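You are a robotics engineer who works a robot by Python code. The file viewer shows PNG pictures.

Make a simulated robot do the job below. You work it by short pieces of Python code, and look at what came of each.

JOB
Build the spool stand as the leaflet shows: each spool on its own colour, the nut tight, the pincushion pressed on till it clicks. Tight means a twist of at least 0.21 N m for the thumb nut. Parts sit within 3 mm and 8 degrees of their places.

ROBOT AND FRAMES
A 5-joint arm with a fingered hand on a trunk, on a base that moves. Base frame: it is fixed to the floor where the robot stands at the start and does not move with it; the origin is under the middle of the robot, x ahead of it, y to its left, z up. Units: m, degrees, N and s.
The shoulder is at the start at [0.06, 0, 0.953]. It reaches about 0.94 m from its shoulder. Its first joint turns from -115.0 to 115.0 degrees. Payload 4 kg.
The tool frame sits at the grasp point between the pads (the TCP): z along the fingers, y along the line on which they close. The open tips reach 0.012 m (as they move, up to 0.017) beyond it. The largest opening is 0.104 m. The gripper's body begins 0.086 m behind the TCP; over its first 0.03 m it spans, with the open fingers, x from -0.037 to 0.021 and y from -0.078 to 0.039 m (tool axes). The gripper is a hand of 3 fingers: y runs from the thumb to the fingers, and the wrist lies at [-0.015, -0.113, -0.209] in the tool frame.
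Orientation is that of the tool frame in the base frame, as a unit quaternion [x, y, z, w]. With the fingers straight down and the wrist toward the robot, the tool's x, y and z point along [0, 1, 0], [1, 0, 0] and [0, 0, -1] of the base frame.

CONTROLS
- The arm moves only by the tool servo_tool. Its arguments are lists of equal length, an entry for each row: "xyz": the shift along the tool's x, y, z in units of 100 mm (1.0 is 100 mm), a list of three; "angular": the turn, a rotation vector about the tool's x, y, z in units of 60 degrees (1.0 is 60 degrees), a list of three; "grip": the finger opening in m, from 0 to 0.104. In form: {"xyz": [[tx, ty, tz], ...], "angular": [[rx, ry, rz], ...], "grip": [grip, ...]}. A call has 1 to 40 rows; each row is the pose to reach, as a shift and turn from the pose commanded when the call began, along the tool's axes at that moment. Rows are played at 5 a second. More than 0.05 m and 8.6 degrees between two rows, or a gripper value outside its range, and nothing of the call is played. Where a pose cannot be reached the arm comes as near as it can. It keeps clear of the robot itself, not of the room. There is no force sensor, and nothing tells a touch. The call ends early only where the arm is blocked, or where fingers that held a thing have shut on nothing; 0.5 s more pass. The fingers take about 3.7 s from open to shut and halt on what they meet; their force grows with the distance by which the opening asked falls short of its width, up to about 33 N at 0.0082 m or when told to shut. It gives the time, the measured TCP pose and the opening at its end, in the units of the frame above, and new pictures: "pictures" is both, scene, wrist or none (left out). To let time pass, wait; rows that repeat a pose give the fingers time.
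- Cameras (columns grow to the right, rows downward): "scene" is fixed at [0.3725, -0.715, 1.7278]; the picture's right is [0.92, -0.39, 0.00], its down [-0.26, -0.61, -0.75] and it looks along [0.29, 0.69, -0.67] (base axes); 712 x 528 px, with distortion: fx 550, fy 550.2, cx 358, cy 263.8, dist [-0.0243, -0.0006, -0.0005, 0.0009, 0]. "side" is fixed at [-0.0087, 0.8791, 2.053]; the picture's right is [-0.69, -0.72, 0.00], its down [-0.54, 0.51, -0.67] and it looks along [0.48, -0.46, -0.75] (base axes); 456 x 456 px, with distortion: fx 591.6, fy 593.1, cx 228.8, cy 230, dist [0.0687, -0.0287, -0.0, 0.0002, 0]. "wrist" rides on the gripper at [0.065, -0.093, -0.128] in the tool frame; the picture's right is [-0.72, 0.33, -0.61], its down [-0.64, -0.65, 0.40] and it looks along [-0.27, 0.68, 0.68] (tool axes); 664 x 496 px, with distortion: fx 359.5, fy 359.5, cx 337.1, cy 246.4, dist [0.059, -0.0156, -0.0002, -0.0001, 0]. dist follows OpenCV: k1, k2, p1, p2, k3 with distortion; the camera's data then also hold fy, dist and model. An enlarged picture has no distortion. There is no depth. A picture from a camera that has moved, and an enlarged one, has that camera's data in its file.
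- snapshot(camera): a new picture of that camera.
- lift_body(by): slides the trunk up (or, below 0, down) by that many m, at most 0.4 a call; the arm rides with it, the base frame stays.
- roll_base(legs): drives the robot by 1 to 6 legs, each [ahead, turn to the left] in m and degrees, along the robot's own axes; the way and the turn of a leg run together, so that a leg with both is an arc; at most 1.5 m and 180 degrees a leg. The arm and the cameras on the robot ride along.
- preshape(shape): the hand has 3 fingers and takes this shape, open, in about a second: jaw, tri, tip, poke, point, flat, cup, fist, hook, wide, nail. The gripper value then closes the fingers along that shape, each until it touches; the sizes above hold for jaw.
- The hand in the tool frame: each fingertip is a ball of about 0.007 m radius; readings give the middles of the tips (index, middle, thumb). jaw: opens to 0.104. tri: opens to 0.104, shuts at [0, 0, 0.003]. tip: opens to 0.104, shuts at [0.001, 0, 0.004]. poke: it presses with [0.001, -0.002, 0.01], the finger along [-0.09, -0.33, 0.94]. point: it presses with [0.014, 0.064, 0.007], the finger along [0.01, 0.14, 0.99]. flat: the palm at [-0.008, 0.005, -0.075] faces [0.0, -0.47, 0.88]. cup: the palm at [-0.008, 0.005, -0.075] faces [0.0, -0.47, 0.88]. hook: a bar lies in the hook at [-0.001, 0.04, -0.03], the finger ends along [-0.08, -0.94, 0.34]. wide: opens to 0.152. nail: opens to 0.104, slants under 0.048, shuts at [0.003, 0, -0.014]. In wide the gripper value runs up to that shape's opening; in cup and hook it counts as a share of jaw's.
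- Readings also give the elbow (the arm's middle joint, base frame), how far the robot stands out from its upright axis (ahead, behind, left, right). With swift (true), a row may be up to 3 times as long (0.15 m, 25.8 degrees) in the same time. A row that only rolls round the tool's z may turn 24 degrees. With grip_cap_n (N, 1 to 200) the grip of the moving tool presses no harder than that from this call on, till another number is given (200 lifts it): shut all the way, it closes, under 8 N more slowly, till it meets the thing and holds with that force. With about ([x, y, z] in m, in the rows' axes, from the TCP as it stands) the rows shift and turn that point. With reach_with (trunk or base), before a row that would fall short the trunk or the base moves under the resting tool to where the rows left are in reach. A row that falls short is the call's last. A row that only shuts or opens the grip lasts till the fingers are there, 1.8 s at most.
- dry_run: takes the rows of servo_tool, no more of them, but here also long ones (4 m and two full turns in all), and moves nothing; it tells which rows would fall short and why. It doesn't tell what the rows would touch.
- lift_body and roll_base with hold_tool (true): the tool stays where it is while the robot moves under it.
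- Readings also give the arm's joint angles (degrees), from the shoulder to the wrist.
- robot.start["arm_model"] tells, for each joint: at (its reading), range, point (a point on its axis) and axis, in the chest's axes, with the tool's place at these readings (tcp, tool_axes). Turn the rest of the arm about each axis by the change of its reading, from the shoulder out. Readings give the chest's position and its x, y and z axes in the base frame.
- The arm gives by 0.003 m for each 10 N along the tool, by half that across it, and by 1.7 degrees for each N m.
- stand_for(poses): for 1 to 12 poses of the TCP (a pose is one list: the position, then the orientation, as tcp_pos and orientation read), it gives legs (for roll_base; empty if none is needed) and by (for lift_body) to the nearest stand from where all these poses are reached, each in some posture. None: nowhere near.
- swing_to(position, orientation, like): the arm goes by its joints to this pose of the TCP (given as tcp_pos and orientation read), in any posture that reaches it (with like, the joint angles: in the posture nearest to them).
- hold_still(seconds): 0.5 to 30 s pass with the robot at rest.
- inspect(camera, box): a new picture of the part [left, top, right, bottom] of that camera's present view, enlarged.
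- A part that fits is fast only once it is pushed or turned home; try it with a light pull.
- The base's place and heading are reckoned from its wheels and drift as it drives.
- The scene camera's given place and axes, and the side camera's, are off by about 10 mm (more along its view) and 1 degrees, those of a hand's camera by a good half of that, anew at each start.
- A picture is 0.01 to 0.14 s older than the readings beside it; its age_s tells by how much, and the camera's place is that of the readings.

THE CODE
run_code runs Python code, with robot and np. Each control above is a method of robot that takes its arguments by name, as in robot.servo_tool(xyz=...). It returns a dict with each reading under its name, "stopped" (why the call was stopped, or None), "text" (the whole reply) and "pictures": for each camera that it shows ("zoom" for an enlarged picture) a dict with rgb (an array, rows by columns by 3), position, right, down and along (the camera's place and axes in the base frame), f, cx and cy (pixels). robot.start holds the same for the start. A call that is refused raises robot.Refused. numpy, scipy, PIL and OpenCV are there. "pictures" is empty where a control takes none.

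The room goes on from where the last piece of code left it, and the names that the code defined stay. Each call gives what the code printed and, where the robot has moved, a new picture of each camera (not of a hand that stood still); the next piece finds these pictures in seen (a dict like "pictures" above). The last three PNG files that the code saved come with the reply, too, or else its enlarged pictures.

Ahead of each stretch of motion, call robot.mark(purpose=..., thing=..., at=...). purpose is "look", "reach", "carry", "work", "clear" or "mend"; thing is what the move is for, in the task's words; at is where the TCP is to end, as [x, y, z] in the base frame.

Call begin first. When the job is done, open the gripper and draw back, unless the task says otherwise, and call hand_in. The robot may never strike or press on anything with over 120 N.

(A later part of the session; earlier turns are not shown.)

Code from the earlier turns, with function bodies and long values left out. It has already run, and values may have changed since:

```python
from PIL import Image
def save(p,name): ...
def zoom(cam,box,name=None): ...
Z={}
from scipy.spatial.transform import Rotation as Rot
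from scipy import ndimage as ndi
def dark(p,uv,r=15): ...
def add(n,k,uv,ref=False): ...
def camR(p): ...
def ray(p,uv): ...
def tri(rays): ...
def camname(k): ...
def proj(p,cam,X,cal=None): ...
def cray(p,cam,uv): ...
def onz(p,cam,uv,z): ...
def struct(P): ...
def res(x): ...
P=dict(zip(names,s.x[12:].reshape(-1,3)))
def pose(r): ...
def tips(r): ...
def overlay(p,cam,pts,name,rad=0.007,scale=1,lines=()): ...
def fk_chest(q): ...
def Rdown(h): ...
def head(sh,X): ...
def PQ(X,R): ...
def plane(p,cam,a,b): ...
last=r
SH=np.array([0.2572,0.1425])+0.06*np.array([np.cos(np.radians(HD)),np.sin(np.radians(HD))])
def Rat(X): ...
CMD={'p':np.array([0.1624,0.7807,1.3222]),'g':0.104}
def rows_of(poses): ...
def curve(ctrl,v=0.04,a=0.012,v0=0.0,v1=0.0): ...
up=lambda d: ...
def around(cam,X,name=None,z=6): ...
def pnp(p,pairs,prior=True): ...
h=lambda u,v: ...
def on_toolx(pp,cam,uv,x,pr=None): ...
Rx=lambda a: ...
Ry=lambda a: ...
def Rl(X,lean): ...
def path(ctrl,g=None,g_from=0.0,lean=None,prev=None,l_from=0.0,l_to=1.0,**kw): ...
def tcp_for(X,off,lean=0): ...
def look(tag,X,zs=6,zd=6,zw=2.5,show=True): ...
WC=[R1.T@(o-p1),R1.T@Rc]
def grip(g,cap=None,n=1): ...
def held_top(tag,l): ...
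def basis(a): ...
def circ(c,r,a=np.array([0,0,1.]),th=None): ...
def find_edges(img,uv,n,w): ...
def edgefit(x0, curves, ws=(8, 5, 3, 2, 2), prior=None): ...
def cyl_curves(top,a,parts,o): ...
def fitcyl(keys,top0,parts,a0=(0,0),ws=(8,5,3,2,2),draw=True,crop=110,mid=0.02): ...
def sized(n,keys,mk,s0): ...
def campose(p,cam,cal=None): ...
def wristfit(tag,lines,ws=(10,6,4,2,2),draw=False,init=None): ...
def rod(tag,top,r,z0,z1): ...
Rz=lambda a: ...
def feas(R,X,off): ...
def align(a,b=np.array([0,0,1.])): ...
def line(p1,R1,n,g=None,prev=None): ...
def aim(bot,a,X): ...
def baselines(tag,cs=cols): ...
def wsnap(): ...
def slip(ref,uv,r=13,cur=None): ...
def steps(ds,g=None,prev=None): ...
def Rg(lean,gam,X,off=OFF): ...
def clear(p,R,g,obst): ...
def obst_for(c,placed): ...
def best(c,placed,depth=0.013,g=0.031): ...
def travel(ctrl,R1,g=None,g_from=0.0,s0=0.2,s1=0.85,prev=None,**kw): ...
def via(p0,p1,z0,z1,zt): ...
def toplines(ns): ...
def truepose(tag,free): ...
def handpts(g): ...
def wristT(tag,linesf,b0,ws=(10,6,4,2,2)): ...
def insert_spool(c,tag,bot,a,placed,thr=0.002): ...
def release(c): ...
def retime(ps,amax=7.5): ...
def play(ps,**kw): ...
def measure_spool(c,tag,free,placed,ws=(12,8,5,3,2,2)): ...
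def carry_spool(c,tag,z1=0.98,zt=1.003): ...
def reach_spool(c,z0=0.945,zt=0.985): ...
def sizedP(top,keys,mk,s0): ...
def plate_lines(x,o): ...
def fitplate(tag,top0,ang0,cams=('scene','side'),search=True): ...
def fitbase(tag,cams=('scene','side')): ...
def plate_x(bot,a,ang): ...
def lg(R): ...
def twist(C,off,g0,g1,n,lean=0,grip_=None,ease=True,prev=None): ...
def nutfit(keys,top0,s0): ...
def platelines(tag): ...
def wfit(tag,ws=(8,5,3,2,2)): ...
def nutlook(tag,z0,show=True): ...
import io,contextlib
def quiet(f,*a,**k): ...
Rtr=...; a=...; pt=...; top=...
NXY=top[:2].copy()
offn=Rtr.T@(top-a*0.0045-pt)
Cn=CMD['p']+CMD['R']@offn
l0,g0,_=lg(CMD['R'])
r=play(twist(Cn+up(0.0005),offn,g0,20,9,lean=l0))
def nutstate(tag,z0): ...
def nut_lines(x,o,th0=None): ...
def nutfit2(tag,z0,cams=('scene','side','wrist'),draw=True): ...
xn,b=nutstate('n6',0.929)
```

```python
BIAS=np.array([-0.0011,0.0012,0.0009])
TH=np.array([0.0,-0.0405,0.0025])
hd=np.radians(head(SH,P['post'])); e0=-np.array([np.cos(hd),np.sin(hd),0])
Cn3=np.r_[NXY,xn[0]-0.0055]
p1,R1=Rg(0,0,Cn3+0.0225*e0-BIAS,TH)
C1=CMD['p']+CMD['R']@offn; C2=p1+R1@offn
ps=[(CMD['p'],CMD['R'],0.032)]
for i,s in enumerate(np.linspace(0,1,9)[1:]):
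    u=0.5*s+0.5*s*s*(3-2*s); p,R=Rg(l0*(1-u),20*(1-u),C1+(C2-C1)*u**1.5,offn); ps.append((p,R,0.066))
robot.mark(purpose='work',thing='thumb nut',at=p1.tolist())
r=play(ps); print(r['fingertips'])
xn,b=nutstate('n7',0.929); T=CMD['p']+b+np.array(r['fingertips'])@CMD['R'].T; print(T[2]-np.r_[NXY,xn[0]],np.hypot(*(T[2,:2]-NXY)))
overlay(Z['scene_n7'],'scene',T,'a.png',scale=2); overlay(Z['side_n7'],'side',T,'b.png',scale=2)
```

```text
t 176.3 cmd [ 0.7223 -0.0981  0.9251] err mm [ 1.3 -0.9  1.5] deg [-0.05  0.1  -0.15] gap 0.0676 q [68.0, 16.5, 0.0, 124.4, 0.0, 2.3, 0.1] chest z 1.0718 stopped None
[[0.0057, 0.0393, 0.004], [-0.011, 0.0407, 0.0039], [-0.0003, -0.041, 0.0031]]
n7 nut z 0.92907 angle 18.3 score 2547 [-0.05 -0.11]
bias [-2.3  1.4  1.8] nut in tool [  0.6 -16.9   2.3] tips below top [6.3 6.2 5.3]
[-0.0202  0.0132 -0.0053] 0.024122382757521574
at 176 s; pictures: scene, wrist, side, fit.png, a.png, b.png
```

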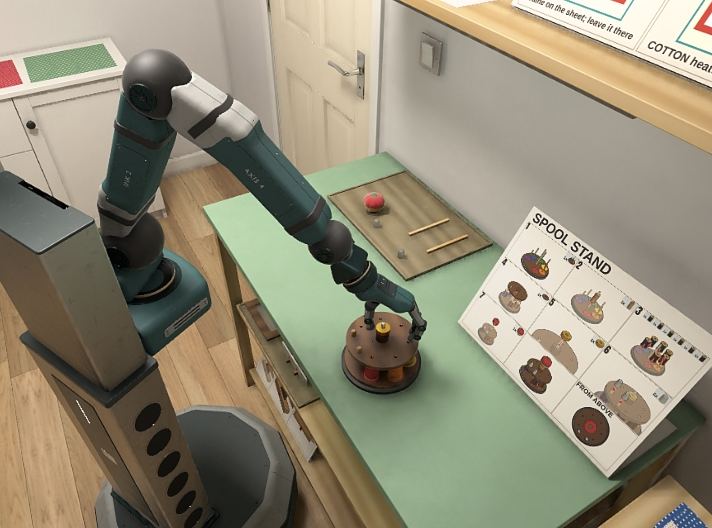

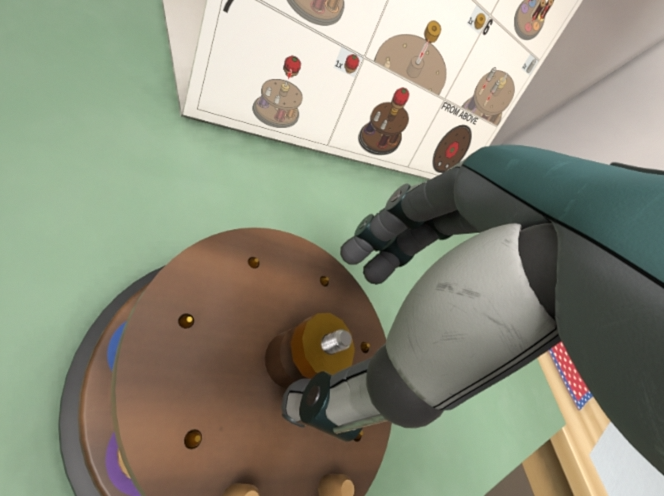

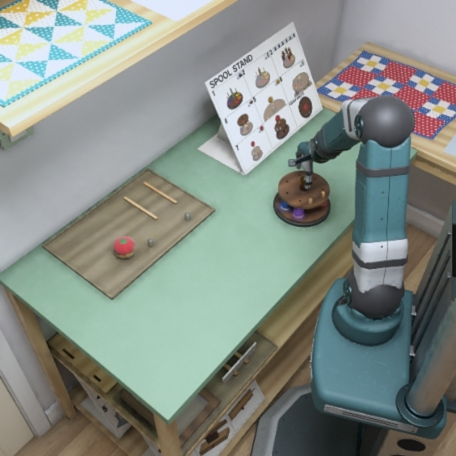

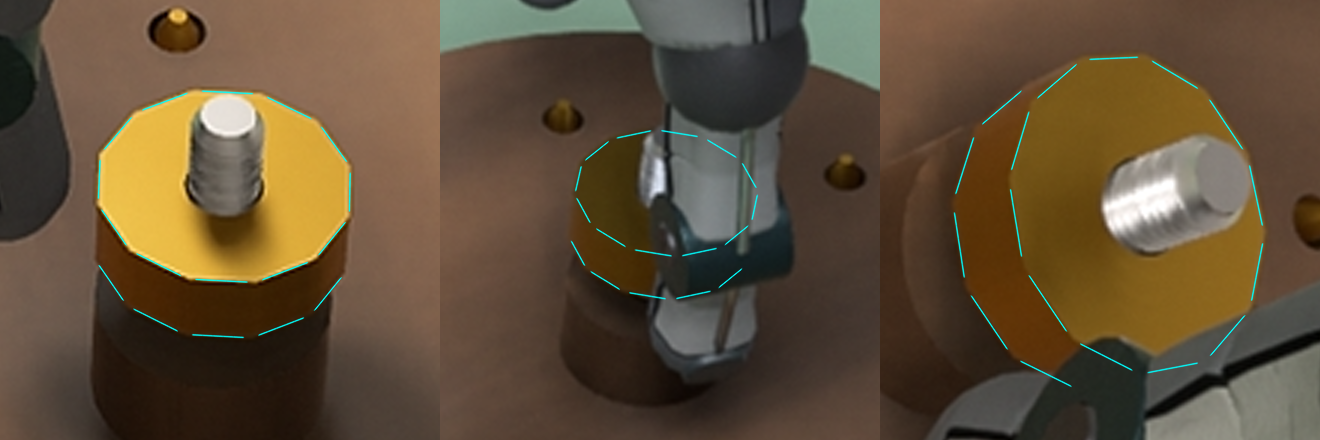

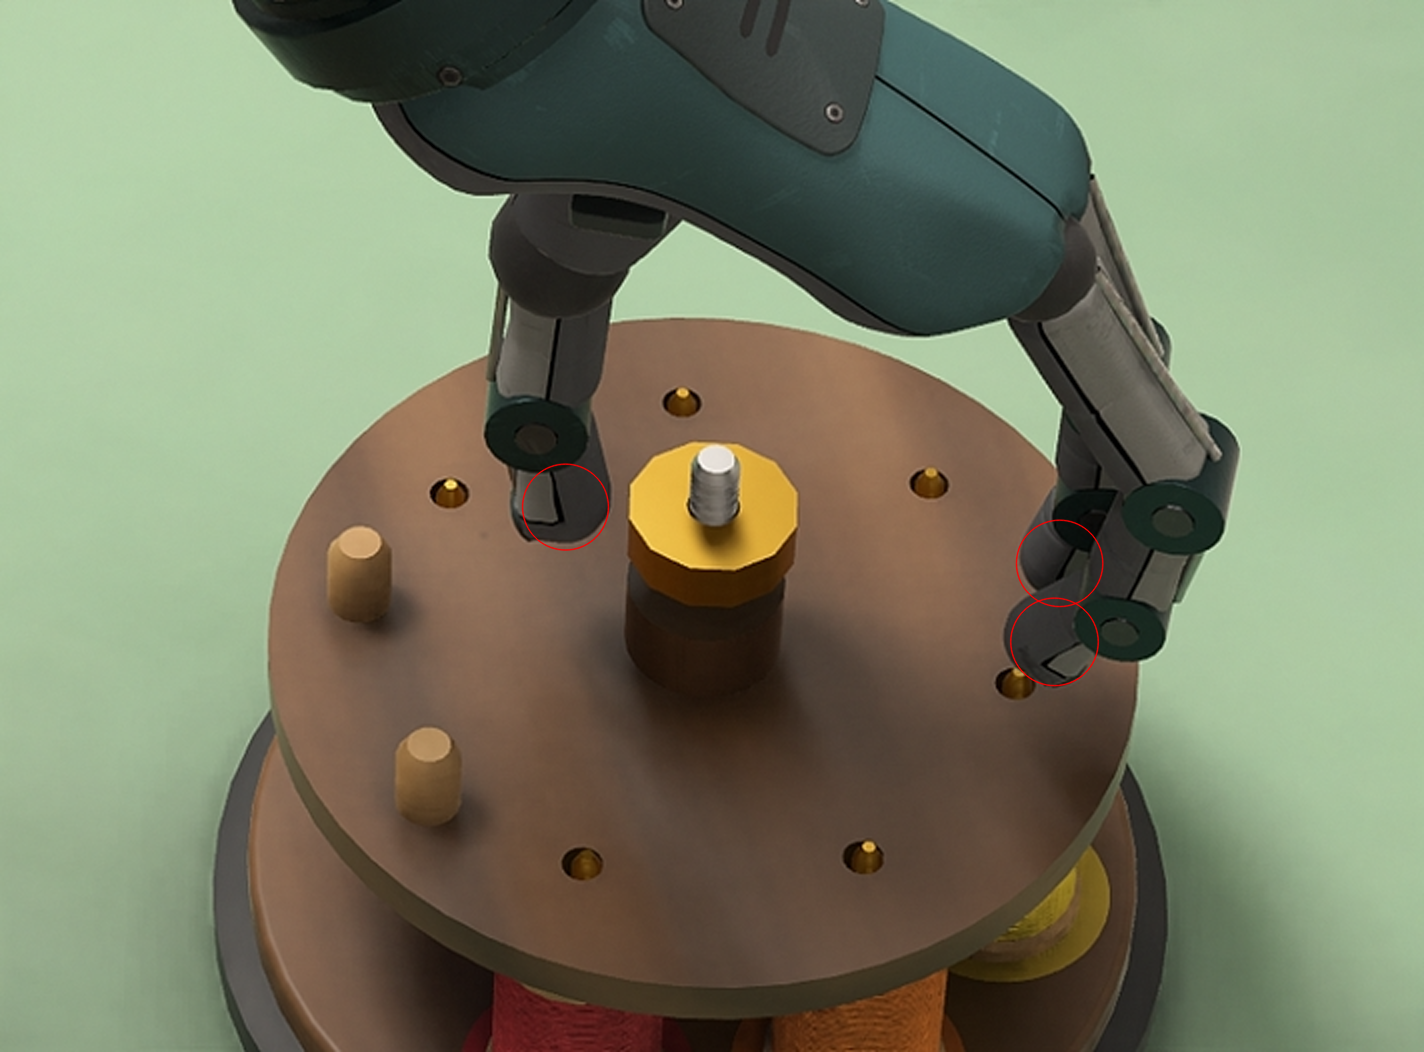

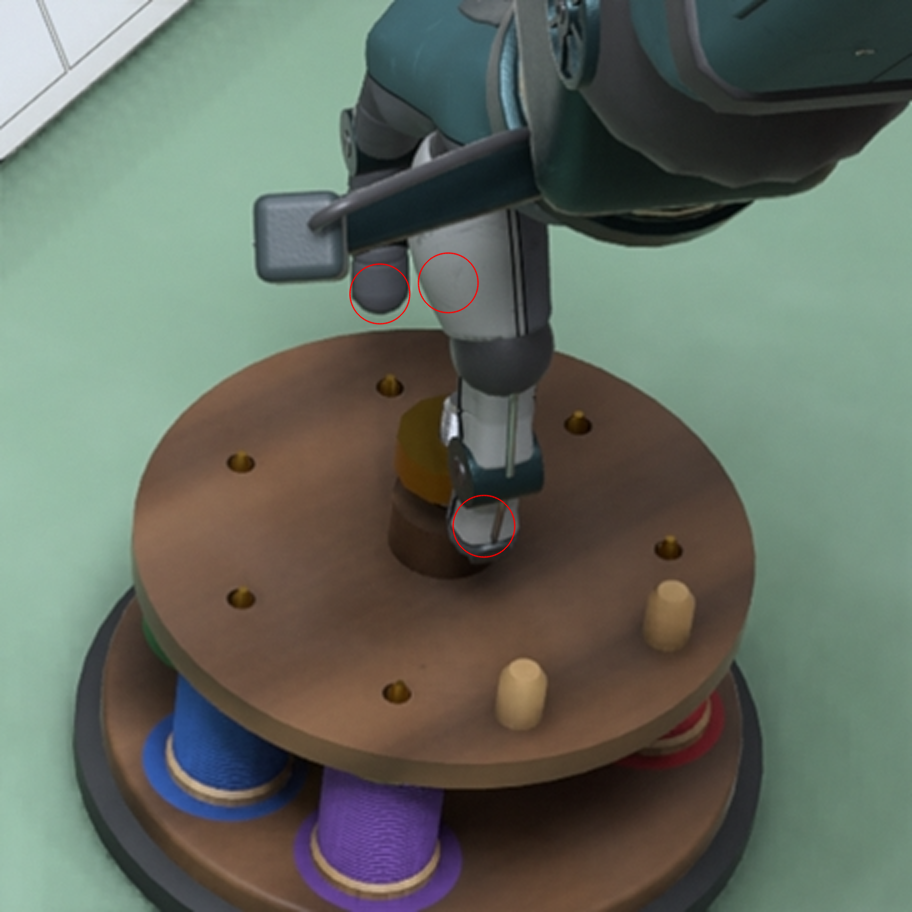

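```python
TH=np.array([0.0,-0.0414,0.003]); BIAS=np.array([-0.0018,0.0013,0.0013])
PH={'a':np.degrees(np.arctan2(e0[1],e0[0]))}
def orbit(deg,z0,z1,rad=0.0193,step=18,first=False):
    n=int(np.ceil(deg/step)); ps=[]
    for s in (np.linspace(0,1,n+1) if first else np.linspace(0,1,n+1)[1:]):
        ph=np.radians(PH['a']-deg*s); X=np.r_[NXY+rad*np.array([np.cos(ph),np.sin(ph)]),z0+(z1-z0)*s-0.0055]
        p,R=Rg(0,0,X-BIAS,TH); ps.append((p,R,CMD['g']))
    PH['a']-=deg; return ps
def orbstate(tag,z):
    xn,b=nutstate(tag,z); T=CMD['p']+b+np.array(last['fingertips'])@CMD['R'].T; print('thumb',last['fingertips'][2],'radius',np.hypot(*(T[2,:2]-NXY)).round(4),'phase',PH['a']); fitbase(tag); return xn,b
play(orbit(54,0.929,0.9288,first=True))
xn,b=orbstate('n8',0.9288)
```

```text
t 177.6 cmd [ 0.7426 -0.0912  0.925 ] err mm [ 1.1 -0.1  1.4] deg [ 0.2   0.11 -0.15] gap 0.067 q [66.0, 18.2, 0.0, 121.9, 0.0, 3.1, 0.2] chest z 1.0718 stopped None
n8 nut z 0.92904 angle 19.2 score 2012 [ 0.01 -0.06]
bias [-3.   2.5  0.7] nut in tool [-16.2 -29.    1.2] tips below top [7.4 7.3 6.4]
thumb [-0.0003, -0.041, 0.0031] radius 0.02 phase 90.95200045601237
edgefit n 95 inl 89 med 0.05
base shift mm [-0.01  0.04] deg -0.03
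at 178 s; pictures: scene, wrist, side, fit.png
```

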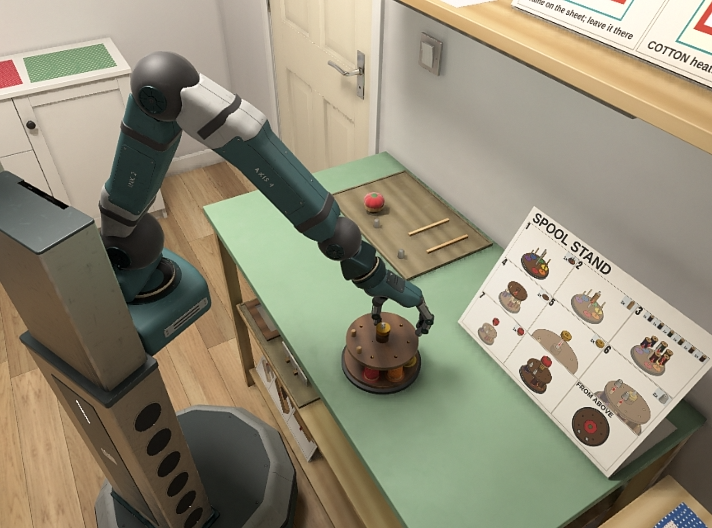

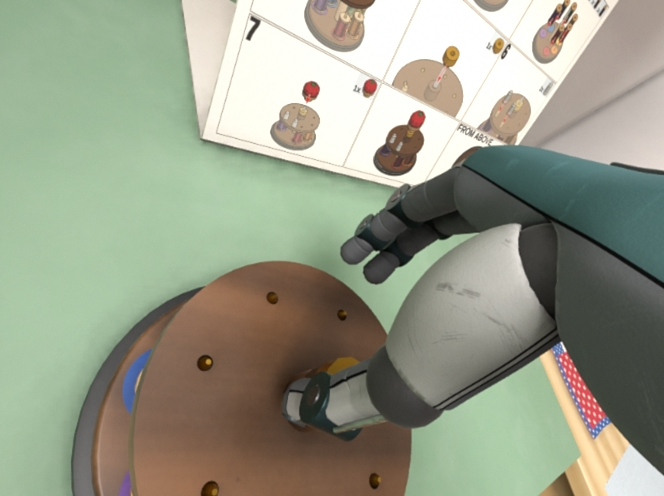

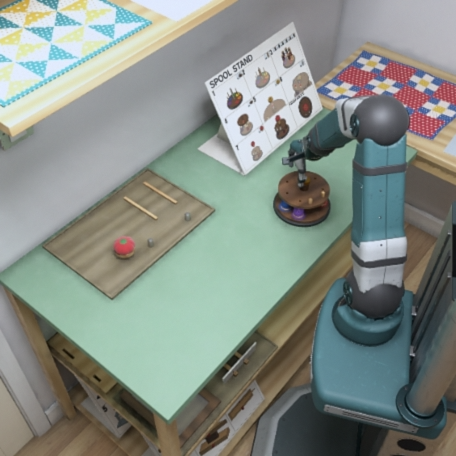

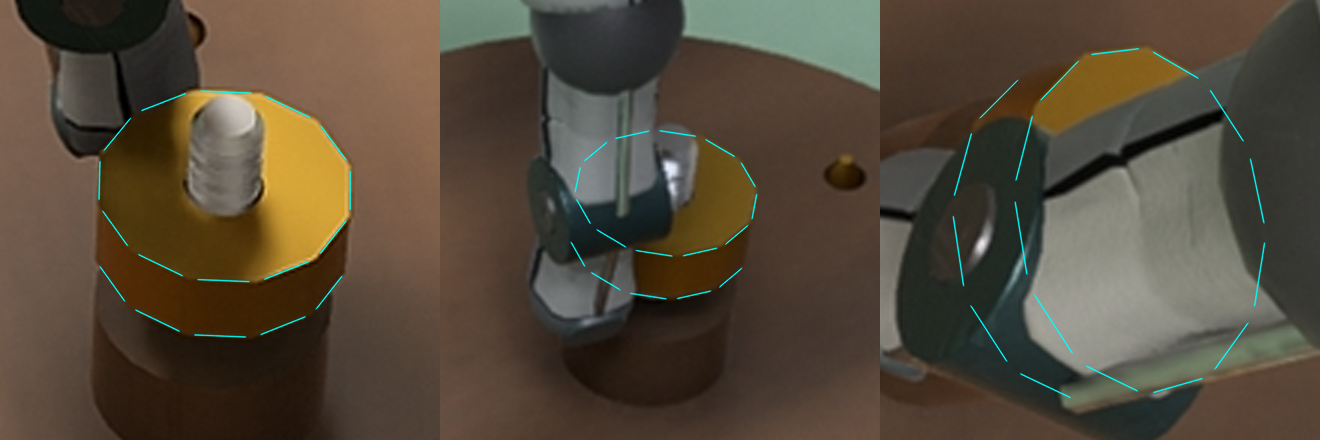

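```python
BIAS=np.array([-0.002,0.0016,0.0008])
play(orbit(72,0.9295,0.9292,rad=0.0172))
xn,b=orbstate('n9',0.9288)
```

```text
t 178.9 cmd [ 0.7593 -0.1053  0.9259] err mm [ 0.6 -0.1  1.5] deg [0.2  0.11 0.07] gap 0.0646 q [66.5, 20.9, 0.0, 117.3, 0.0, 4.9, 0.2] chest z 1.0719 stopped None
n9 nut z 0.92879 angle 5.5 score 2619 [-0.01 -0.15]
bias [-1.4 -0.2  0.9] nut in tool [-12.7 -53.3   2.7] tips below top [6.1 6.  4.6]
thumb [0.0035, -0.0375, 0.0028] radius 0.0225 phase 18.95200045601237
edgefit n 96 inl 88 med 0.01
base shift mm [-0.01  0.03] deg -0.01
at 180 s; pictures: scene, wrist, side, fit.png
```

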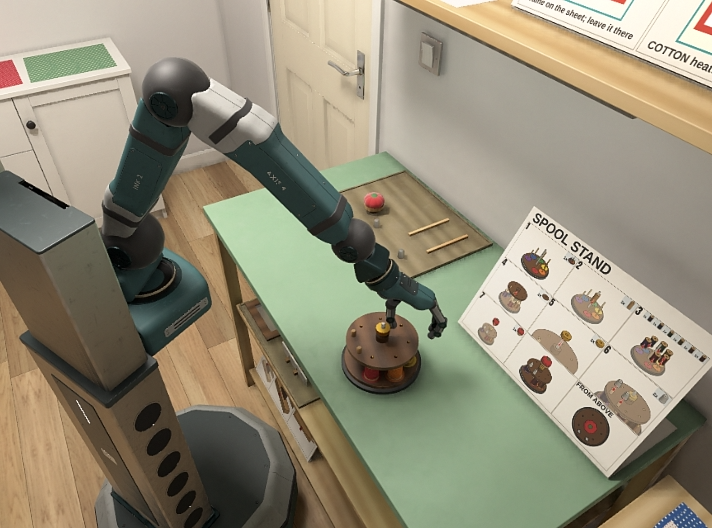

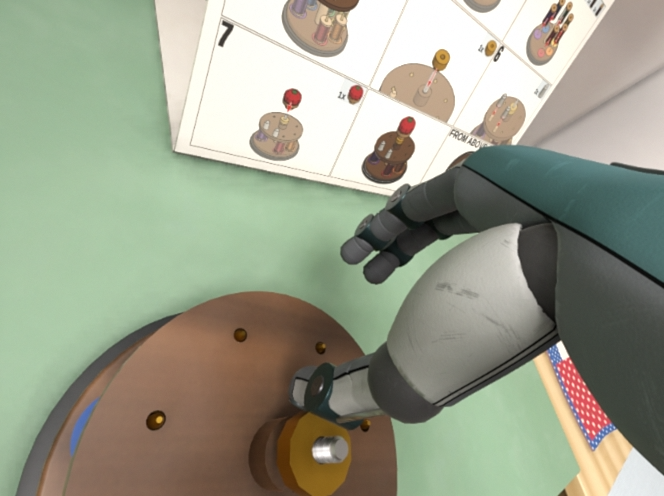

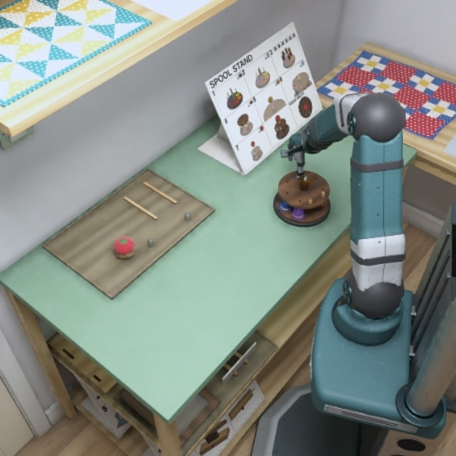

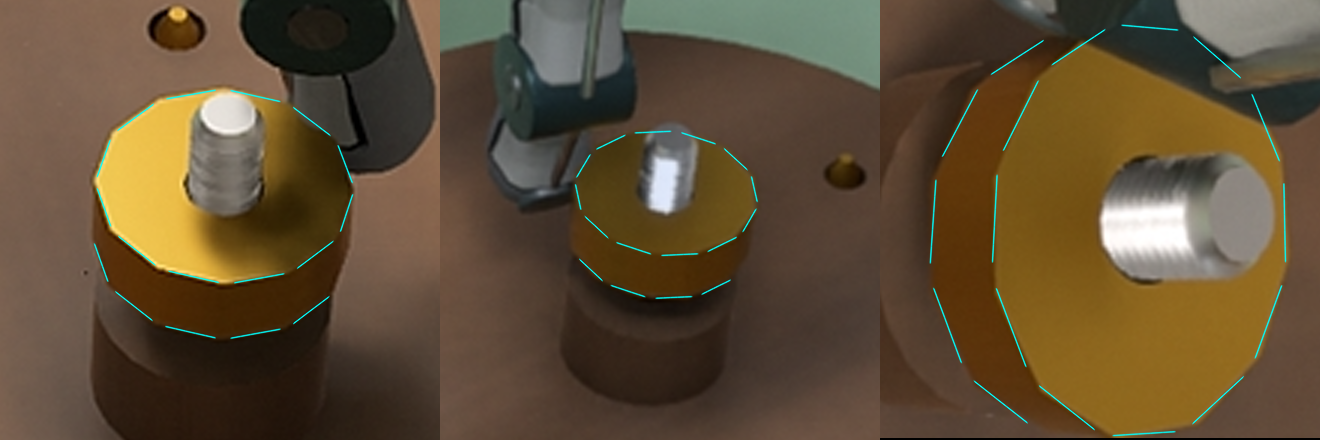

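```python
TH=np.array([0.0,-0.0432,0.003]); BIAS=np.array([-0.0018,0.0011,0.0008])
play(orbit(360,0.9290,0.9273,rad=0.0173))
xn,b=orbstate('n10',0.9275)
```

```text
t 184.1 cmd [ 0.7607 -0.1058  0.924 ] err mm [ 1.3 -1.9  2. ] deg [0.2  0.11 0.11] gap 0.0628 q [66.5, 21.4, 0.0, 116.9, 0.0, 4.8, 0.1] chest z 1.0719 stopped None
n10 nut z 0.92773 angle 12.6 score 2617 [-0.03 -0.17]
bias [-2.3  0.   1.4] nut in tool [-12.6 -54.    2.4] tips below top [6.5 6.4 4.9]
thumb [0.0029, -0.0373, 0.0028] radius 0.0227 phase -341.04799954398766
edgefit n 99 inl 90 med 0.01
base shift mm [-0.02  0.03] deg -0.02
at 184 s; pictures: scene, wrist, side, fit.png
```

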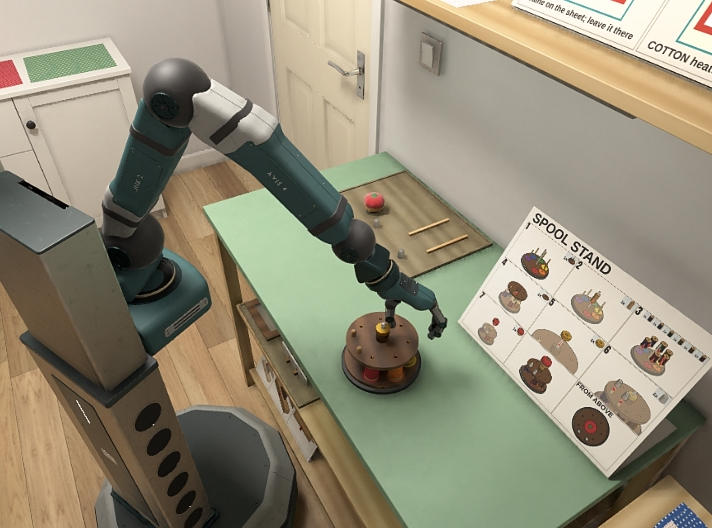

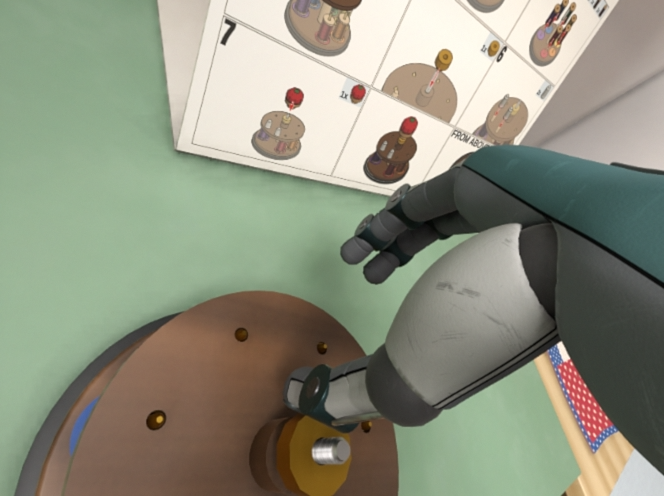

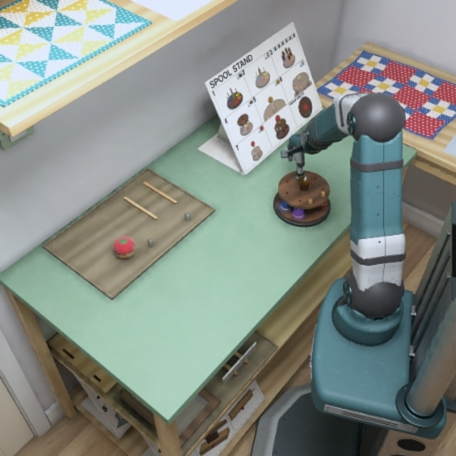

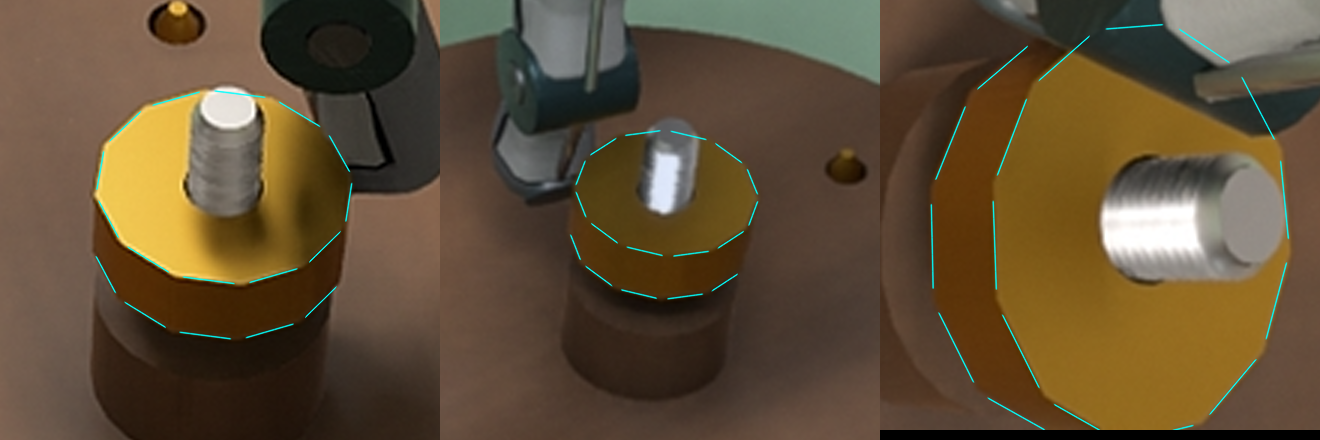

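```python
for i in range(3):
    z=xn[0]; play(orbit(120,z,z-0.0005,rad=0.0165)); xn,b=orbstate('n11',z-0.0004)
    if z-xn[0]<0.00008: break
```

```text
t 186.0 cmd [ 0.7397 -0.1297  0.9239] err mm [2.2 0.4 1. ] deg [ 0.15 -0.05 -0.18] gap 0.0672 q [69.6, 20.9, 0.0, 117.8, 0.0, 4.5, 0.0] chest z 1.0719 stopped None
n11 nut z 0.92736 angle 13.1 score 2144 [ 0.02 -0.12]
bias [-1.6  0.8  0.9] nut in tool [ 15.2 -50.6   2.3] tips below top [6.7 6.6 4.2]
thumb [-0.0021, -0.0429, 0.0019] radius 0.0188 phase -461.04799954398766
edgefit n 99 inl 88 med 0.24
base shift mm [-0.04  0.07] deg 0.02
t 187.9 cmd [ 0.7313 -0.1015  0.9236] err mm [ 0.7 -0.   2.5] deg [ 0.15 -0.05 -0.13] gap 0.0661 q [67.8, 17.9, 0.0, 122.7, 0.0, 2.7, 0.1] chest z 1.0718 stopped None
n11 nut z 0.92698 angle 14.3 score 2121 [-0.04 -0.06]
bias [-3.3  1.7  1.1] nut in tool [ -1.3 -25.2   2.2] tips below top [6.4 6.3 5.7]
thumb [0.0041, -0.0435, 0.0035] radius 0.0191 phase -581.0479995439877
edgefit n 98 inl 90 med 0.24
base shift mm [-0.01  0.08] deg 0.0
t 189.8 cmd [ 0.7599 -0.1061  0.9232] err mm [ 1.8 -0.2  1.9] deg [-0.05  0.1   0.14] gap 0.0596 q [66.5, 21.4, 0.0, 117.3, 0.0, 4.4, 0.2] chest z 1.0719 stopped None
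n11 nut z 0.92674 angle 7.0 score 2453 [-0.09 -0.09]
bias [-0.7 -0.3  1.5] nut in tool [-12.4 -54.9   2.4] tips below top [6. 6. 5.]
thumb [-0.0022, -0.0329, 0.0029] radius 0.0243 phase -701.0479995439877
edgefit n 100 inl 88 med 0.24
base shift mm [-0.02  0.06] deg 0.01
at 190 s; pictures: scene, wrist, side, fit.png
```

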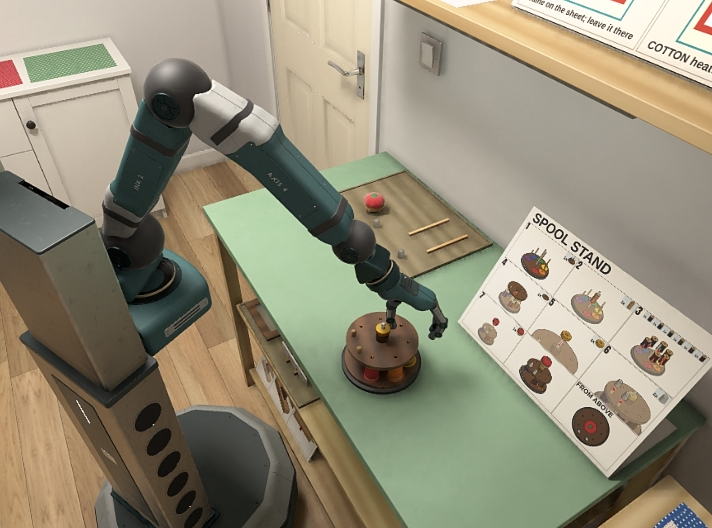

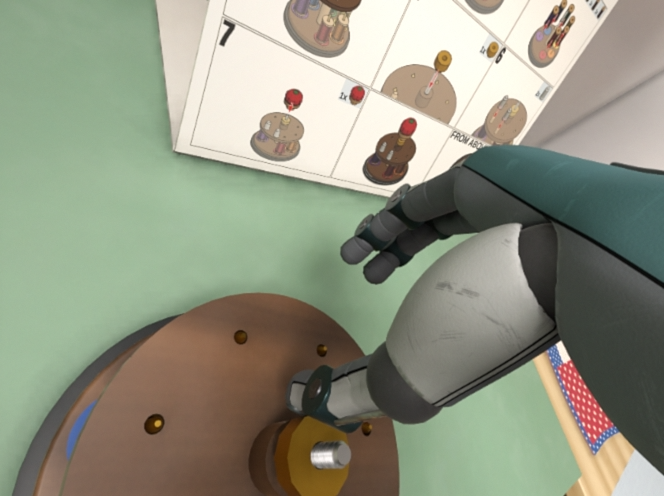

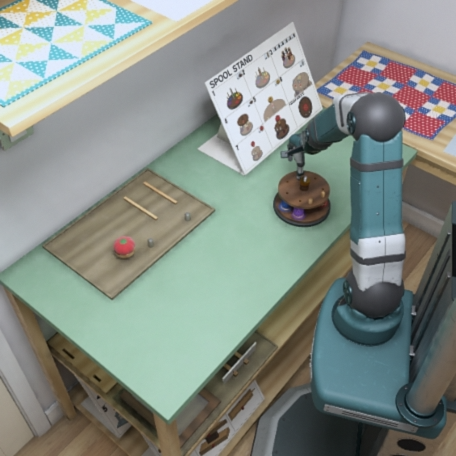

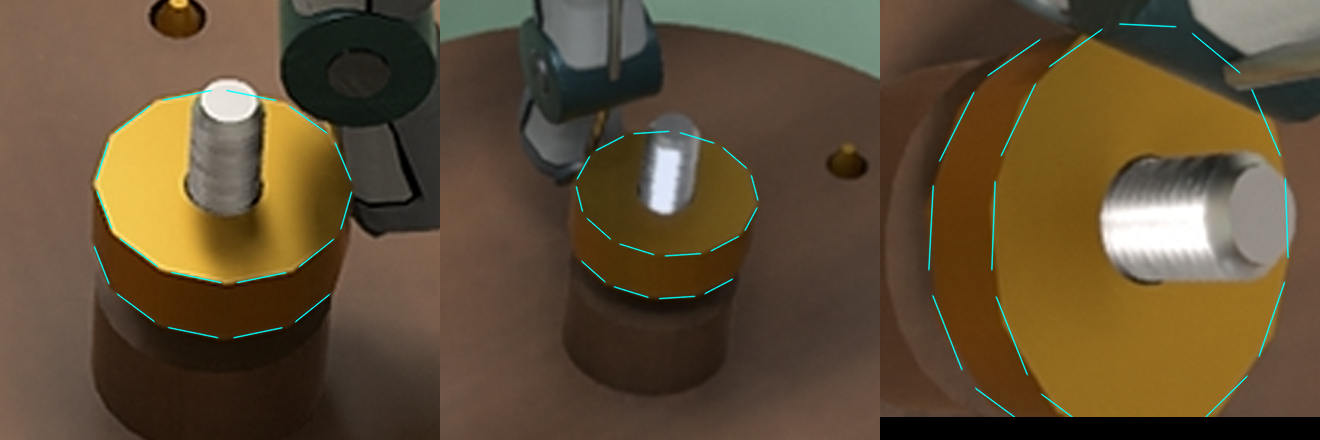

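```python
for i in range(2):
    z=xn[0]; play(orbit(360,z+0.0003,z-0.0007,rad=0.017,step=20)); xn,b=orbstate('n12',z-0.0008)
    if z-xn[0]<0.0006: break
```

```text
t 195.0 cmd [ 0.7604 -0.1059  0.9227] err mm [-1.1 -0.8  1.2] deg [-0.01  0.26  0.34] gap 0.0616 q [66.6, 21.4, 0.0, 117.4, 0.0, 4.4, 0.4] chest z 1.0719 stopped None
n12 nut z 0.92590 angle 20.8 score 2538 [-0.08 -0.09]
bias [-2.5 -0.5  0. ] nut in tool [-11.8 -53.8   1.4] tips below top [7.2 7.1 6.4]
thumb [0.0036, -0.0348, 0.0033] radius 0.0245 phase -1061.0479995439878
edgefit n 112 inl 101 med 0.24
base shift mm [-0.01  0.06] deg 0.01
t 199.6 cmd [ 0.7604 -0.1059  0.9219] err mm [ 1.9 -0.8  0.4] deg [-0.05  0.1   0.24] gap 0.0613 q [66.5, 21.6, 0.0, 117.2, 0.0, 4.2, 0.3] chest z 1.0718 stopped None
n12 nut z 0.92492 angle 3.8 score 2472 [-0.04 -0.14]
bias [-2.1 -0.3  1. ] nut in tool [-12.3 -54.    2.5] tips below top [6.1 6.  4.2]
thumb [0.0017, -0.0347, 0.0022] radius 0.0238 phase -1421.0479995439878
edgefit n 113 inl 101 med 0.23
base shift mm [-0.03  0.06] deg -0.0
at 200 s; pictures: scene, wrist, side, fit.png
```

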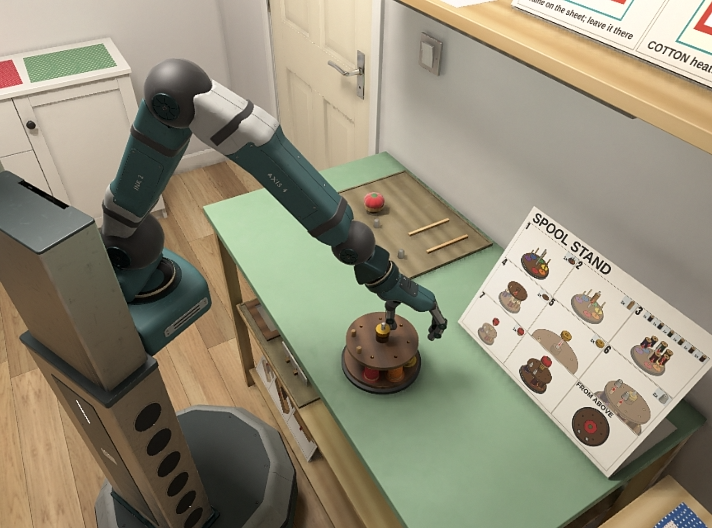

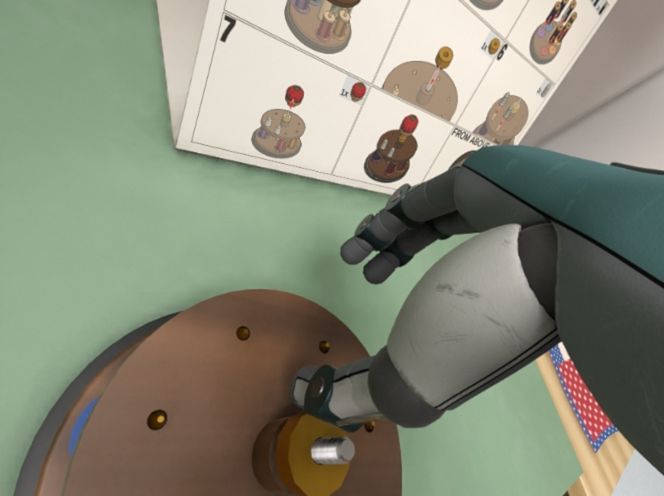

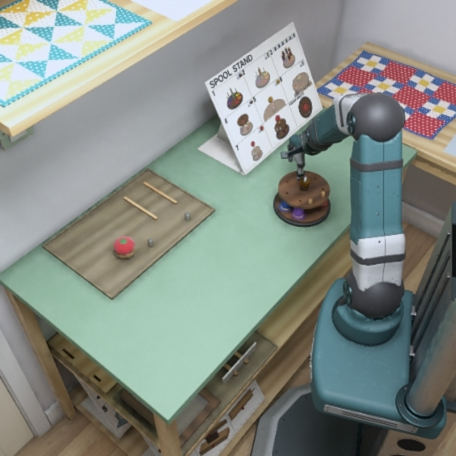

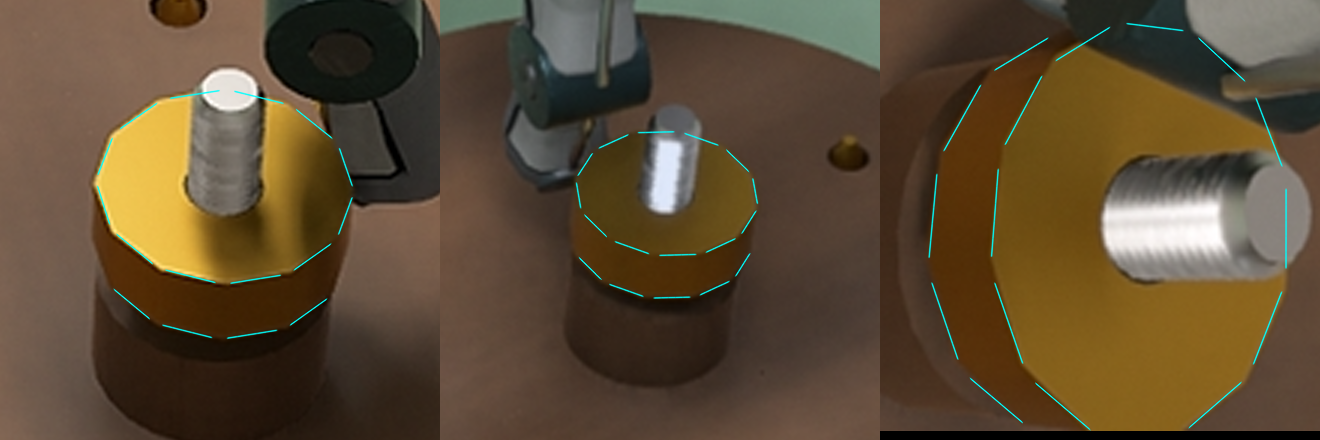

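```python
for d in (144,90):
    z=xn[0]; play(orbit(d,z+0.0005,z+0.0002,rad=0.017,step=18)); xn,b=orbstate('n13',z-0.0002)
```

```text
t 202.0 cmd [ 0.7329 -0.1276  0.9218] err mm [ 1.6 -0.   1.4] deg [-0.05  0.1  -0.23] gap 0.0676 q [69.9, 20.2, 0.0, 119.4, 0.0, 3.3, 0.0] chest z 1.0719 stopped None
n13 nut z 0.92447 angle 16.8 score 2151 [ 0.01 -0.09]
bias [-1.5  0.8  1.3] nut in tool [ 17.3 -44.2   3.2] tips below top [5.4 5.3 4.9]
thumb [-0.0021, -0.0436, 0.0036] radius 0.0192 phase -1565.0479995439878
edgefit n 113 inl 100 med 0.22
base shift mm [-0.05  0.07] deg -0.01
t 203.5 cmd [ 0.7297 -0.1027  0.9214] err mm [0.8 1.1 0.6] deg [ 0.15 -0.05 -0.24] gap 0.0684 q [67.9, 18.0, 0.0, 122.9, 0.0, 2.3, 0.0] chest z 1.0718 stopped None
n13 nut z 0.92411 angle 13.6 score 2105 [-0.04 -0.01]
bias [-2.8  2.5  1.5] nut in tool [ -0.4 -24.6   3.2] tips below top [5.3 5.1 4.2]
thumb [0.0062, -0.0421, 0.0029] radius 0.0187 phase -1655.0479995439878
edgefit n 111 inl 100 med 0.21
base shift mm [-0.05  0.07] deg 0.01
at 203 s; pictures: scene, wrist, side, fit.png
```

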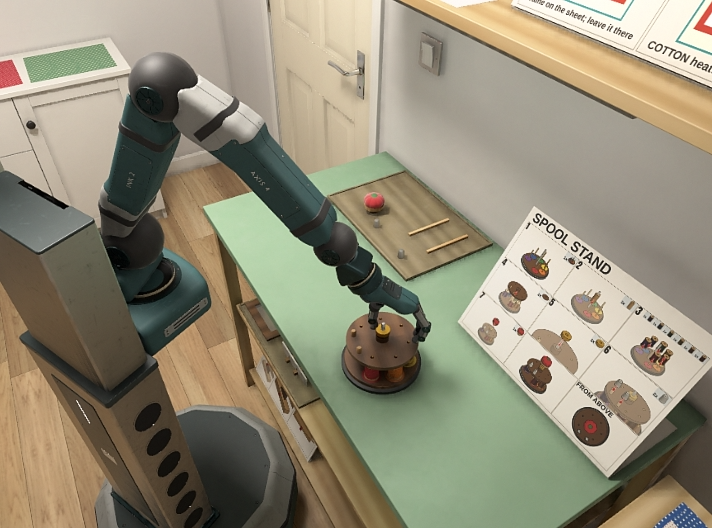

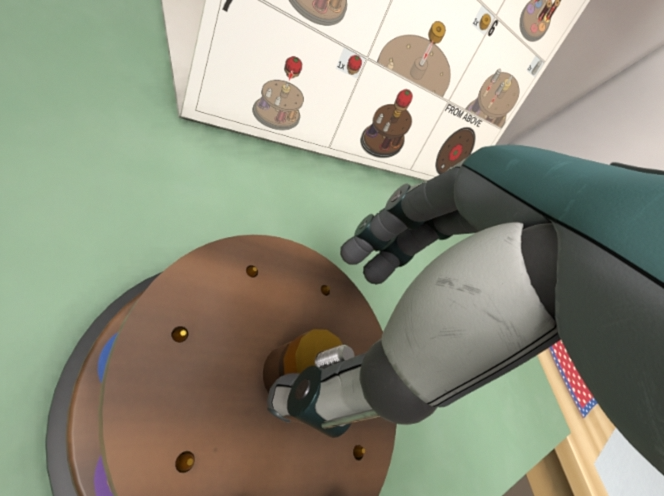

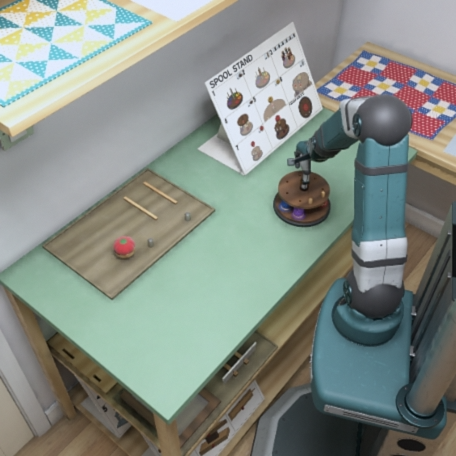

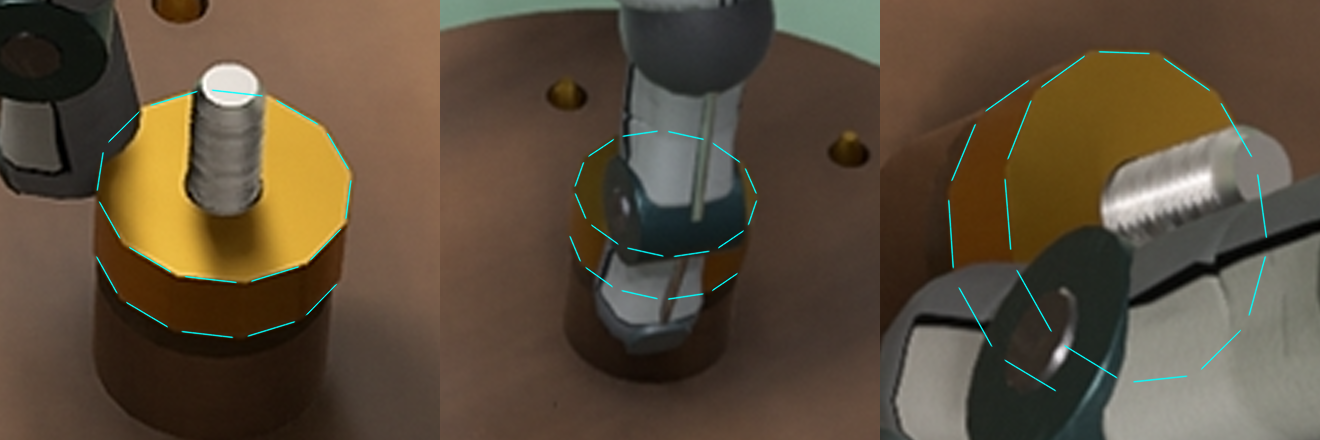

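```python
BIAS=np.array([-0.0014,0.0012,0.001])
offn=np.array([-0.0025,0.0,0.0035])
def nutC(z): return np.r_[NXY+[0,-0.0001],z-0.0055]-BIAS
C1=CMD['p']+CMD['R']@offn; C2=nutC(xn[0]); ps=[]
for i,s in enumerate(np.linspace(0,1,8)[1:]):
    u=1-(1-s)**1.6; p,R=Rg(0,-16*s,C1+(C2-C1)*u,offn); ps.append((p,R,0.066 if i==0 else 0.030))
robot.mark(purpose='work',thing='thumb nut',at=ps[-1][0].tolist())
r=play(ps); print(r['fingertips'])
xn,b=nutstate('n14',xn[0])
```

```text
t 205.4 cmd [ 0.7086 -0.0845  0.9203] err mm [-0.3  0.   1.8] deg [-0.08  0.31  0.15] gap 0.0304 q [65.6, 14.3, 0.0, 130.0, 0.0, -4.2, -25.0] chest z 1.0718 stopped None
[[0.0058, 0.0209, 0.0041], [-0.0109, 0.0208, 0.0039], [-0.0003, -0.0236, 0.0028]]
n14 nut z 0.92423 angle 13.5 score 2581 [-0.06 -0.06]
bias [-2.8  1.6  0.8] nut in tool [-2.8  1.5  2.2] tips below top [8.6 3.9 5.8]
at 205 s; pictures: scene, wrist, side, fit.png
```

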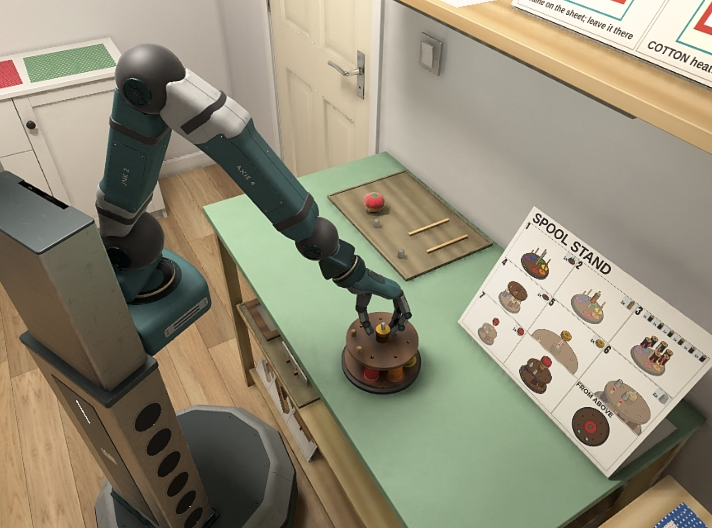

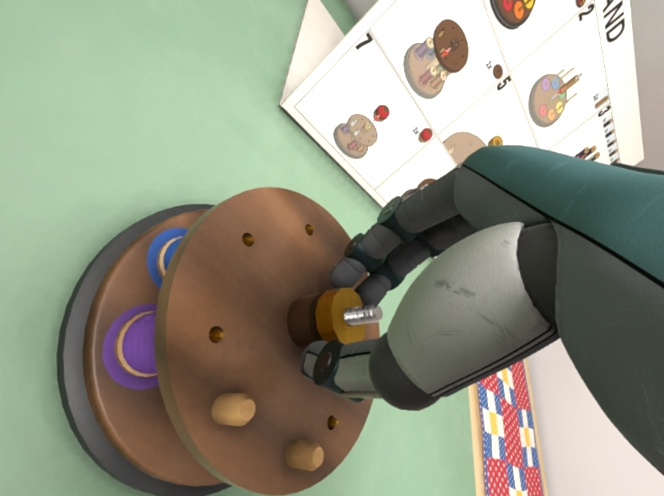

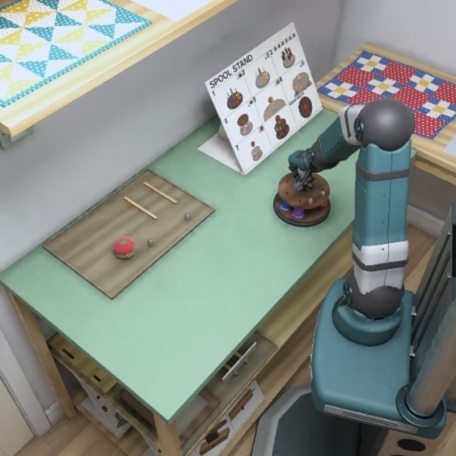

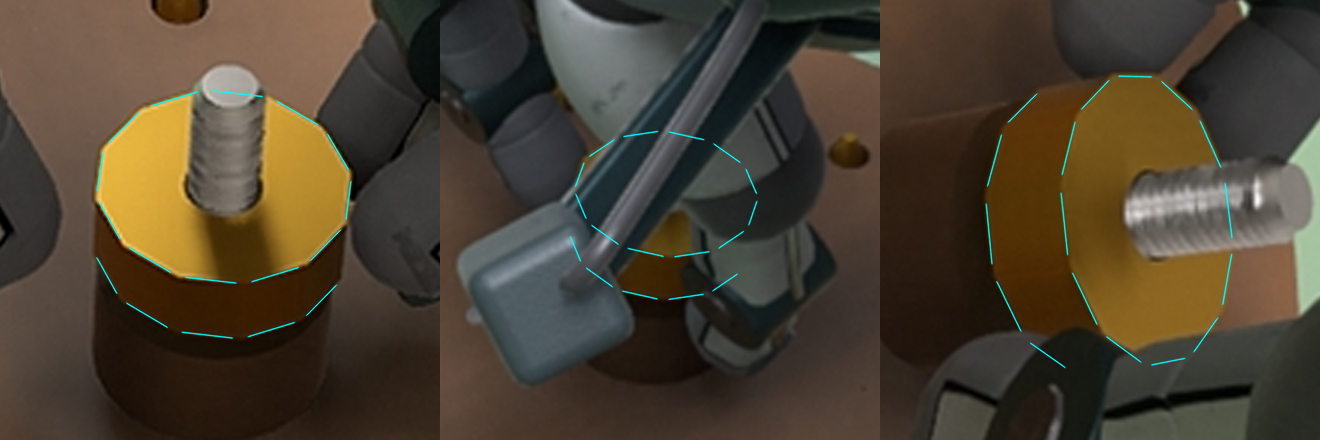

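```python
C2=C2+[0.0008,-0.0002,0.0003]
p,R=Rg(0,-16,C2,offn)
r=play([(p,R,0.0)]*3,grip_cap_n=16); print(r['fingertips'])
def tstate(tag):
    global xn,b
    xn,b=nutstate(tag,xn[0]); o,Rc=Z['wrist_'+tag]['pose']; R=Rc@WC[1].T
    print('   hand yaw',round(lg(CMD['R'])[2],1),'rot err world',np.degrees(Rot.from_matrix(R@CMD['R'].T).as_rotvec()).round(2),'tips',last['fingertips']); x=quiet(fitbase,tag); print('   base',(x[:2]*1000).round(2),np.degrees(x[2]).round(2)); return x
tstate('n15')
for ga,gb in ((-16,-4),(-4,8),(8,20)):
    play(twist(C2,offn,ga,gb,3,ease=False)); x=tstate('n16')
    if abs(x[2])>0.02 or np.hypot(*x[:2])>0.001: break
```

```text
t 206.5 cmd [ 0.7094 -0.0847  0.9206] err mm [ 0.5  0.6 -0.2] deg [-0.08  0.31  0.18] gap 0.0222 q [65.6, 14.3, 0.0, 129.9, 0.0, -4.1, -24.9] chest z 1.0718 stopped None
[[0.0065, 0.0176, 0.0039], [-0.0113, 0.0183, 0.005], [-0.0001, -0.0172, 0.003]]
n15 nut z 0.92416 angle 14.0 score 2215 [-0.02 -0.01]
bias [-3.1  1.7  0.6] nut in tool [-2.8  1.   2.4] tips below top [8.4 4.7 5.8]
   hand yaw -12.6 rot err world [ 0.2  -0.17 -0.06] tips [[0.0065, 0.0176, 0.0039], [-0.0113, 0.0183, 0.005], [-0.0001, -0.0172, 0.003]]
   base [-0.05  0.09] -0.01
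t 207.6 cmd [ 0.71   -0.0856  0.9212] err mm [0.7 1.2 0.2] deg [ 0.16  0.1  -0.11] gap 0.0207 q [67.0, 15.0, 0.0, 127.7, 0.0, 0.3, -6.4] chest z 1.0718 stopped None
n16 nut z 0.92416 angle 7.3 score 2390 [-0.15 -0.03]
bias [-2.2  2.5  0. ] nut in tool [-3.5  0.4  1.9] tips below top [6.6 5.  5.8]
   hand yaw -29.0 rot err world [0.05 0.   0.27] tips [[0.0062, 0.016, 0.0033], [-0.0122, 0.0168, 0.003], [0.001, -0.0187, 0.0029]]
   base [-0.05  0.09] -0.01
t 208.6 cmd [ 0.7101 -0.0866  0.9217] err mm [ 0.6  2.  -0.2] deg [-0.05  0.14 -0.03] gap 0.0197 q [68.6, 14.7, 0.0, 129.3, 0.0, -1.8, 13.5] chest z 1.0719 stopped None
n16 nut z 0.92403 angle 28.4 score 2306 [-0.05  0.  ]
bias [-1.6  2.8 -0.1] nut in tool [-3.6  0.5  1.6] tips below top [4.7 7.3 5. ]
   hand yaw -46.2 rot err world [-0.03 -0.2   0.23] tips [[0.0062, 0.016, 0.0033], [-0.0109, 0.0165, 0.0035], [0.0003, -0.0165, 0.0026]]
   base [-0.06  0.08] -0.0
t 209.5 cmd [ 0.7097 -0.0874  0.9221] err mm [2.  1.5 0.3] deg [ 0.23 -0.11 -0.52] gap 0.0197 q [69.5, 14.2, 0.0, 133.2, 0.0, -8.8, 31.1] chest z 1.0718 stopped None
n16 nut z 0.92405 angle 22.9 score 2077 [-0.09 -0.04]
bias [-0.3  3.5  0.8] nut in tool [-4.7  0.7  1.8] tips below top [1.8 8.2 4.5]
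   hand yaw -61.3 rot err world [-0.19 -0.1   0.61] tips [[0.0065, 0.0147, 0.003], [-0.0109, 0.0165, 0.0035], [-0.0006, -0.017, 0.0032]]
   base [-0.06  0.06] -0.02
at 209 s; pictures: scene, wrist, side, fit.png
```

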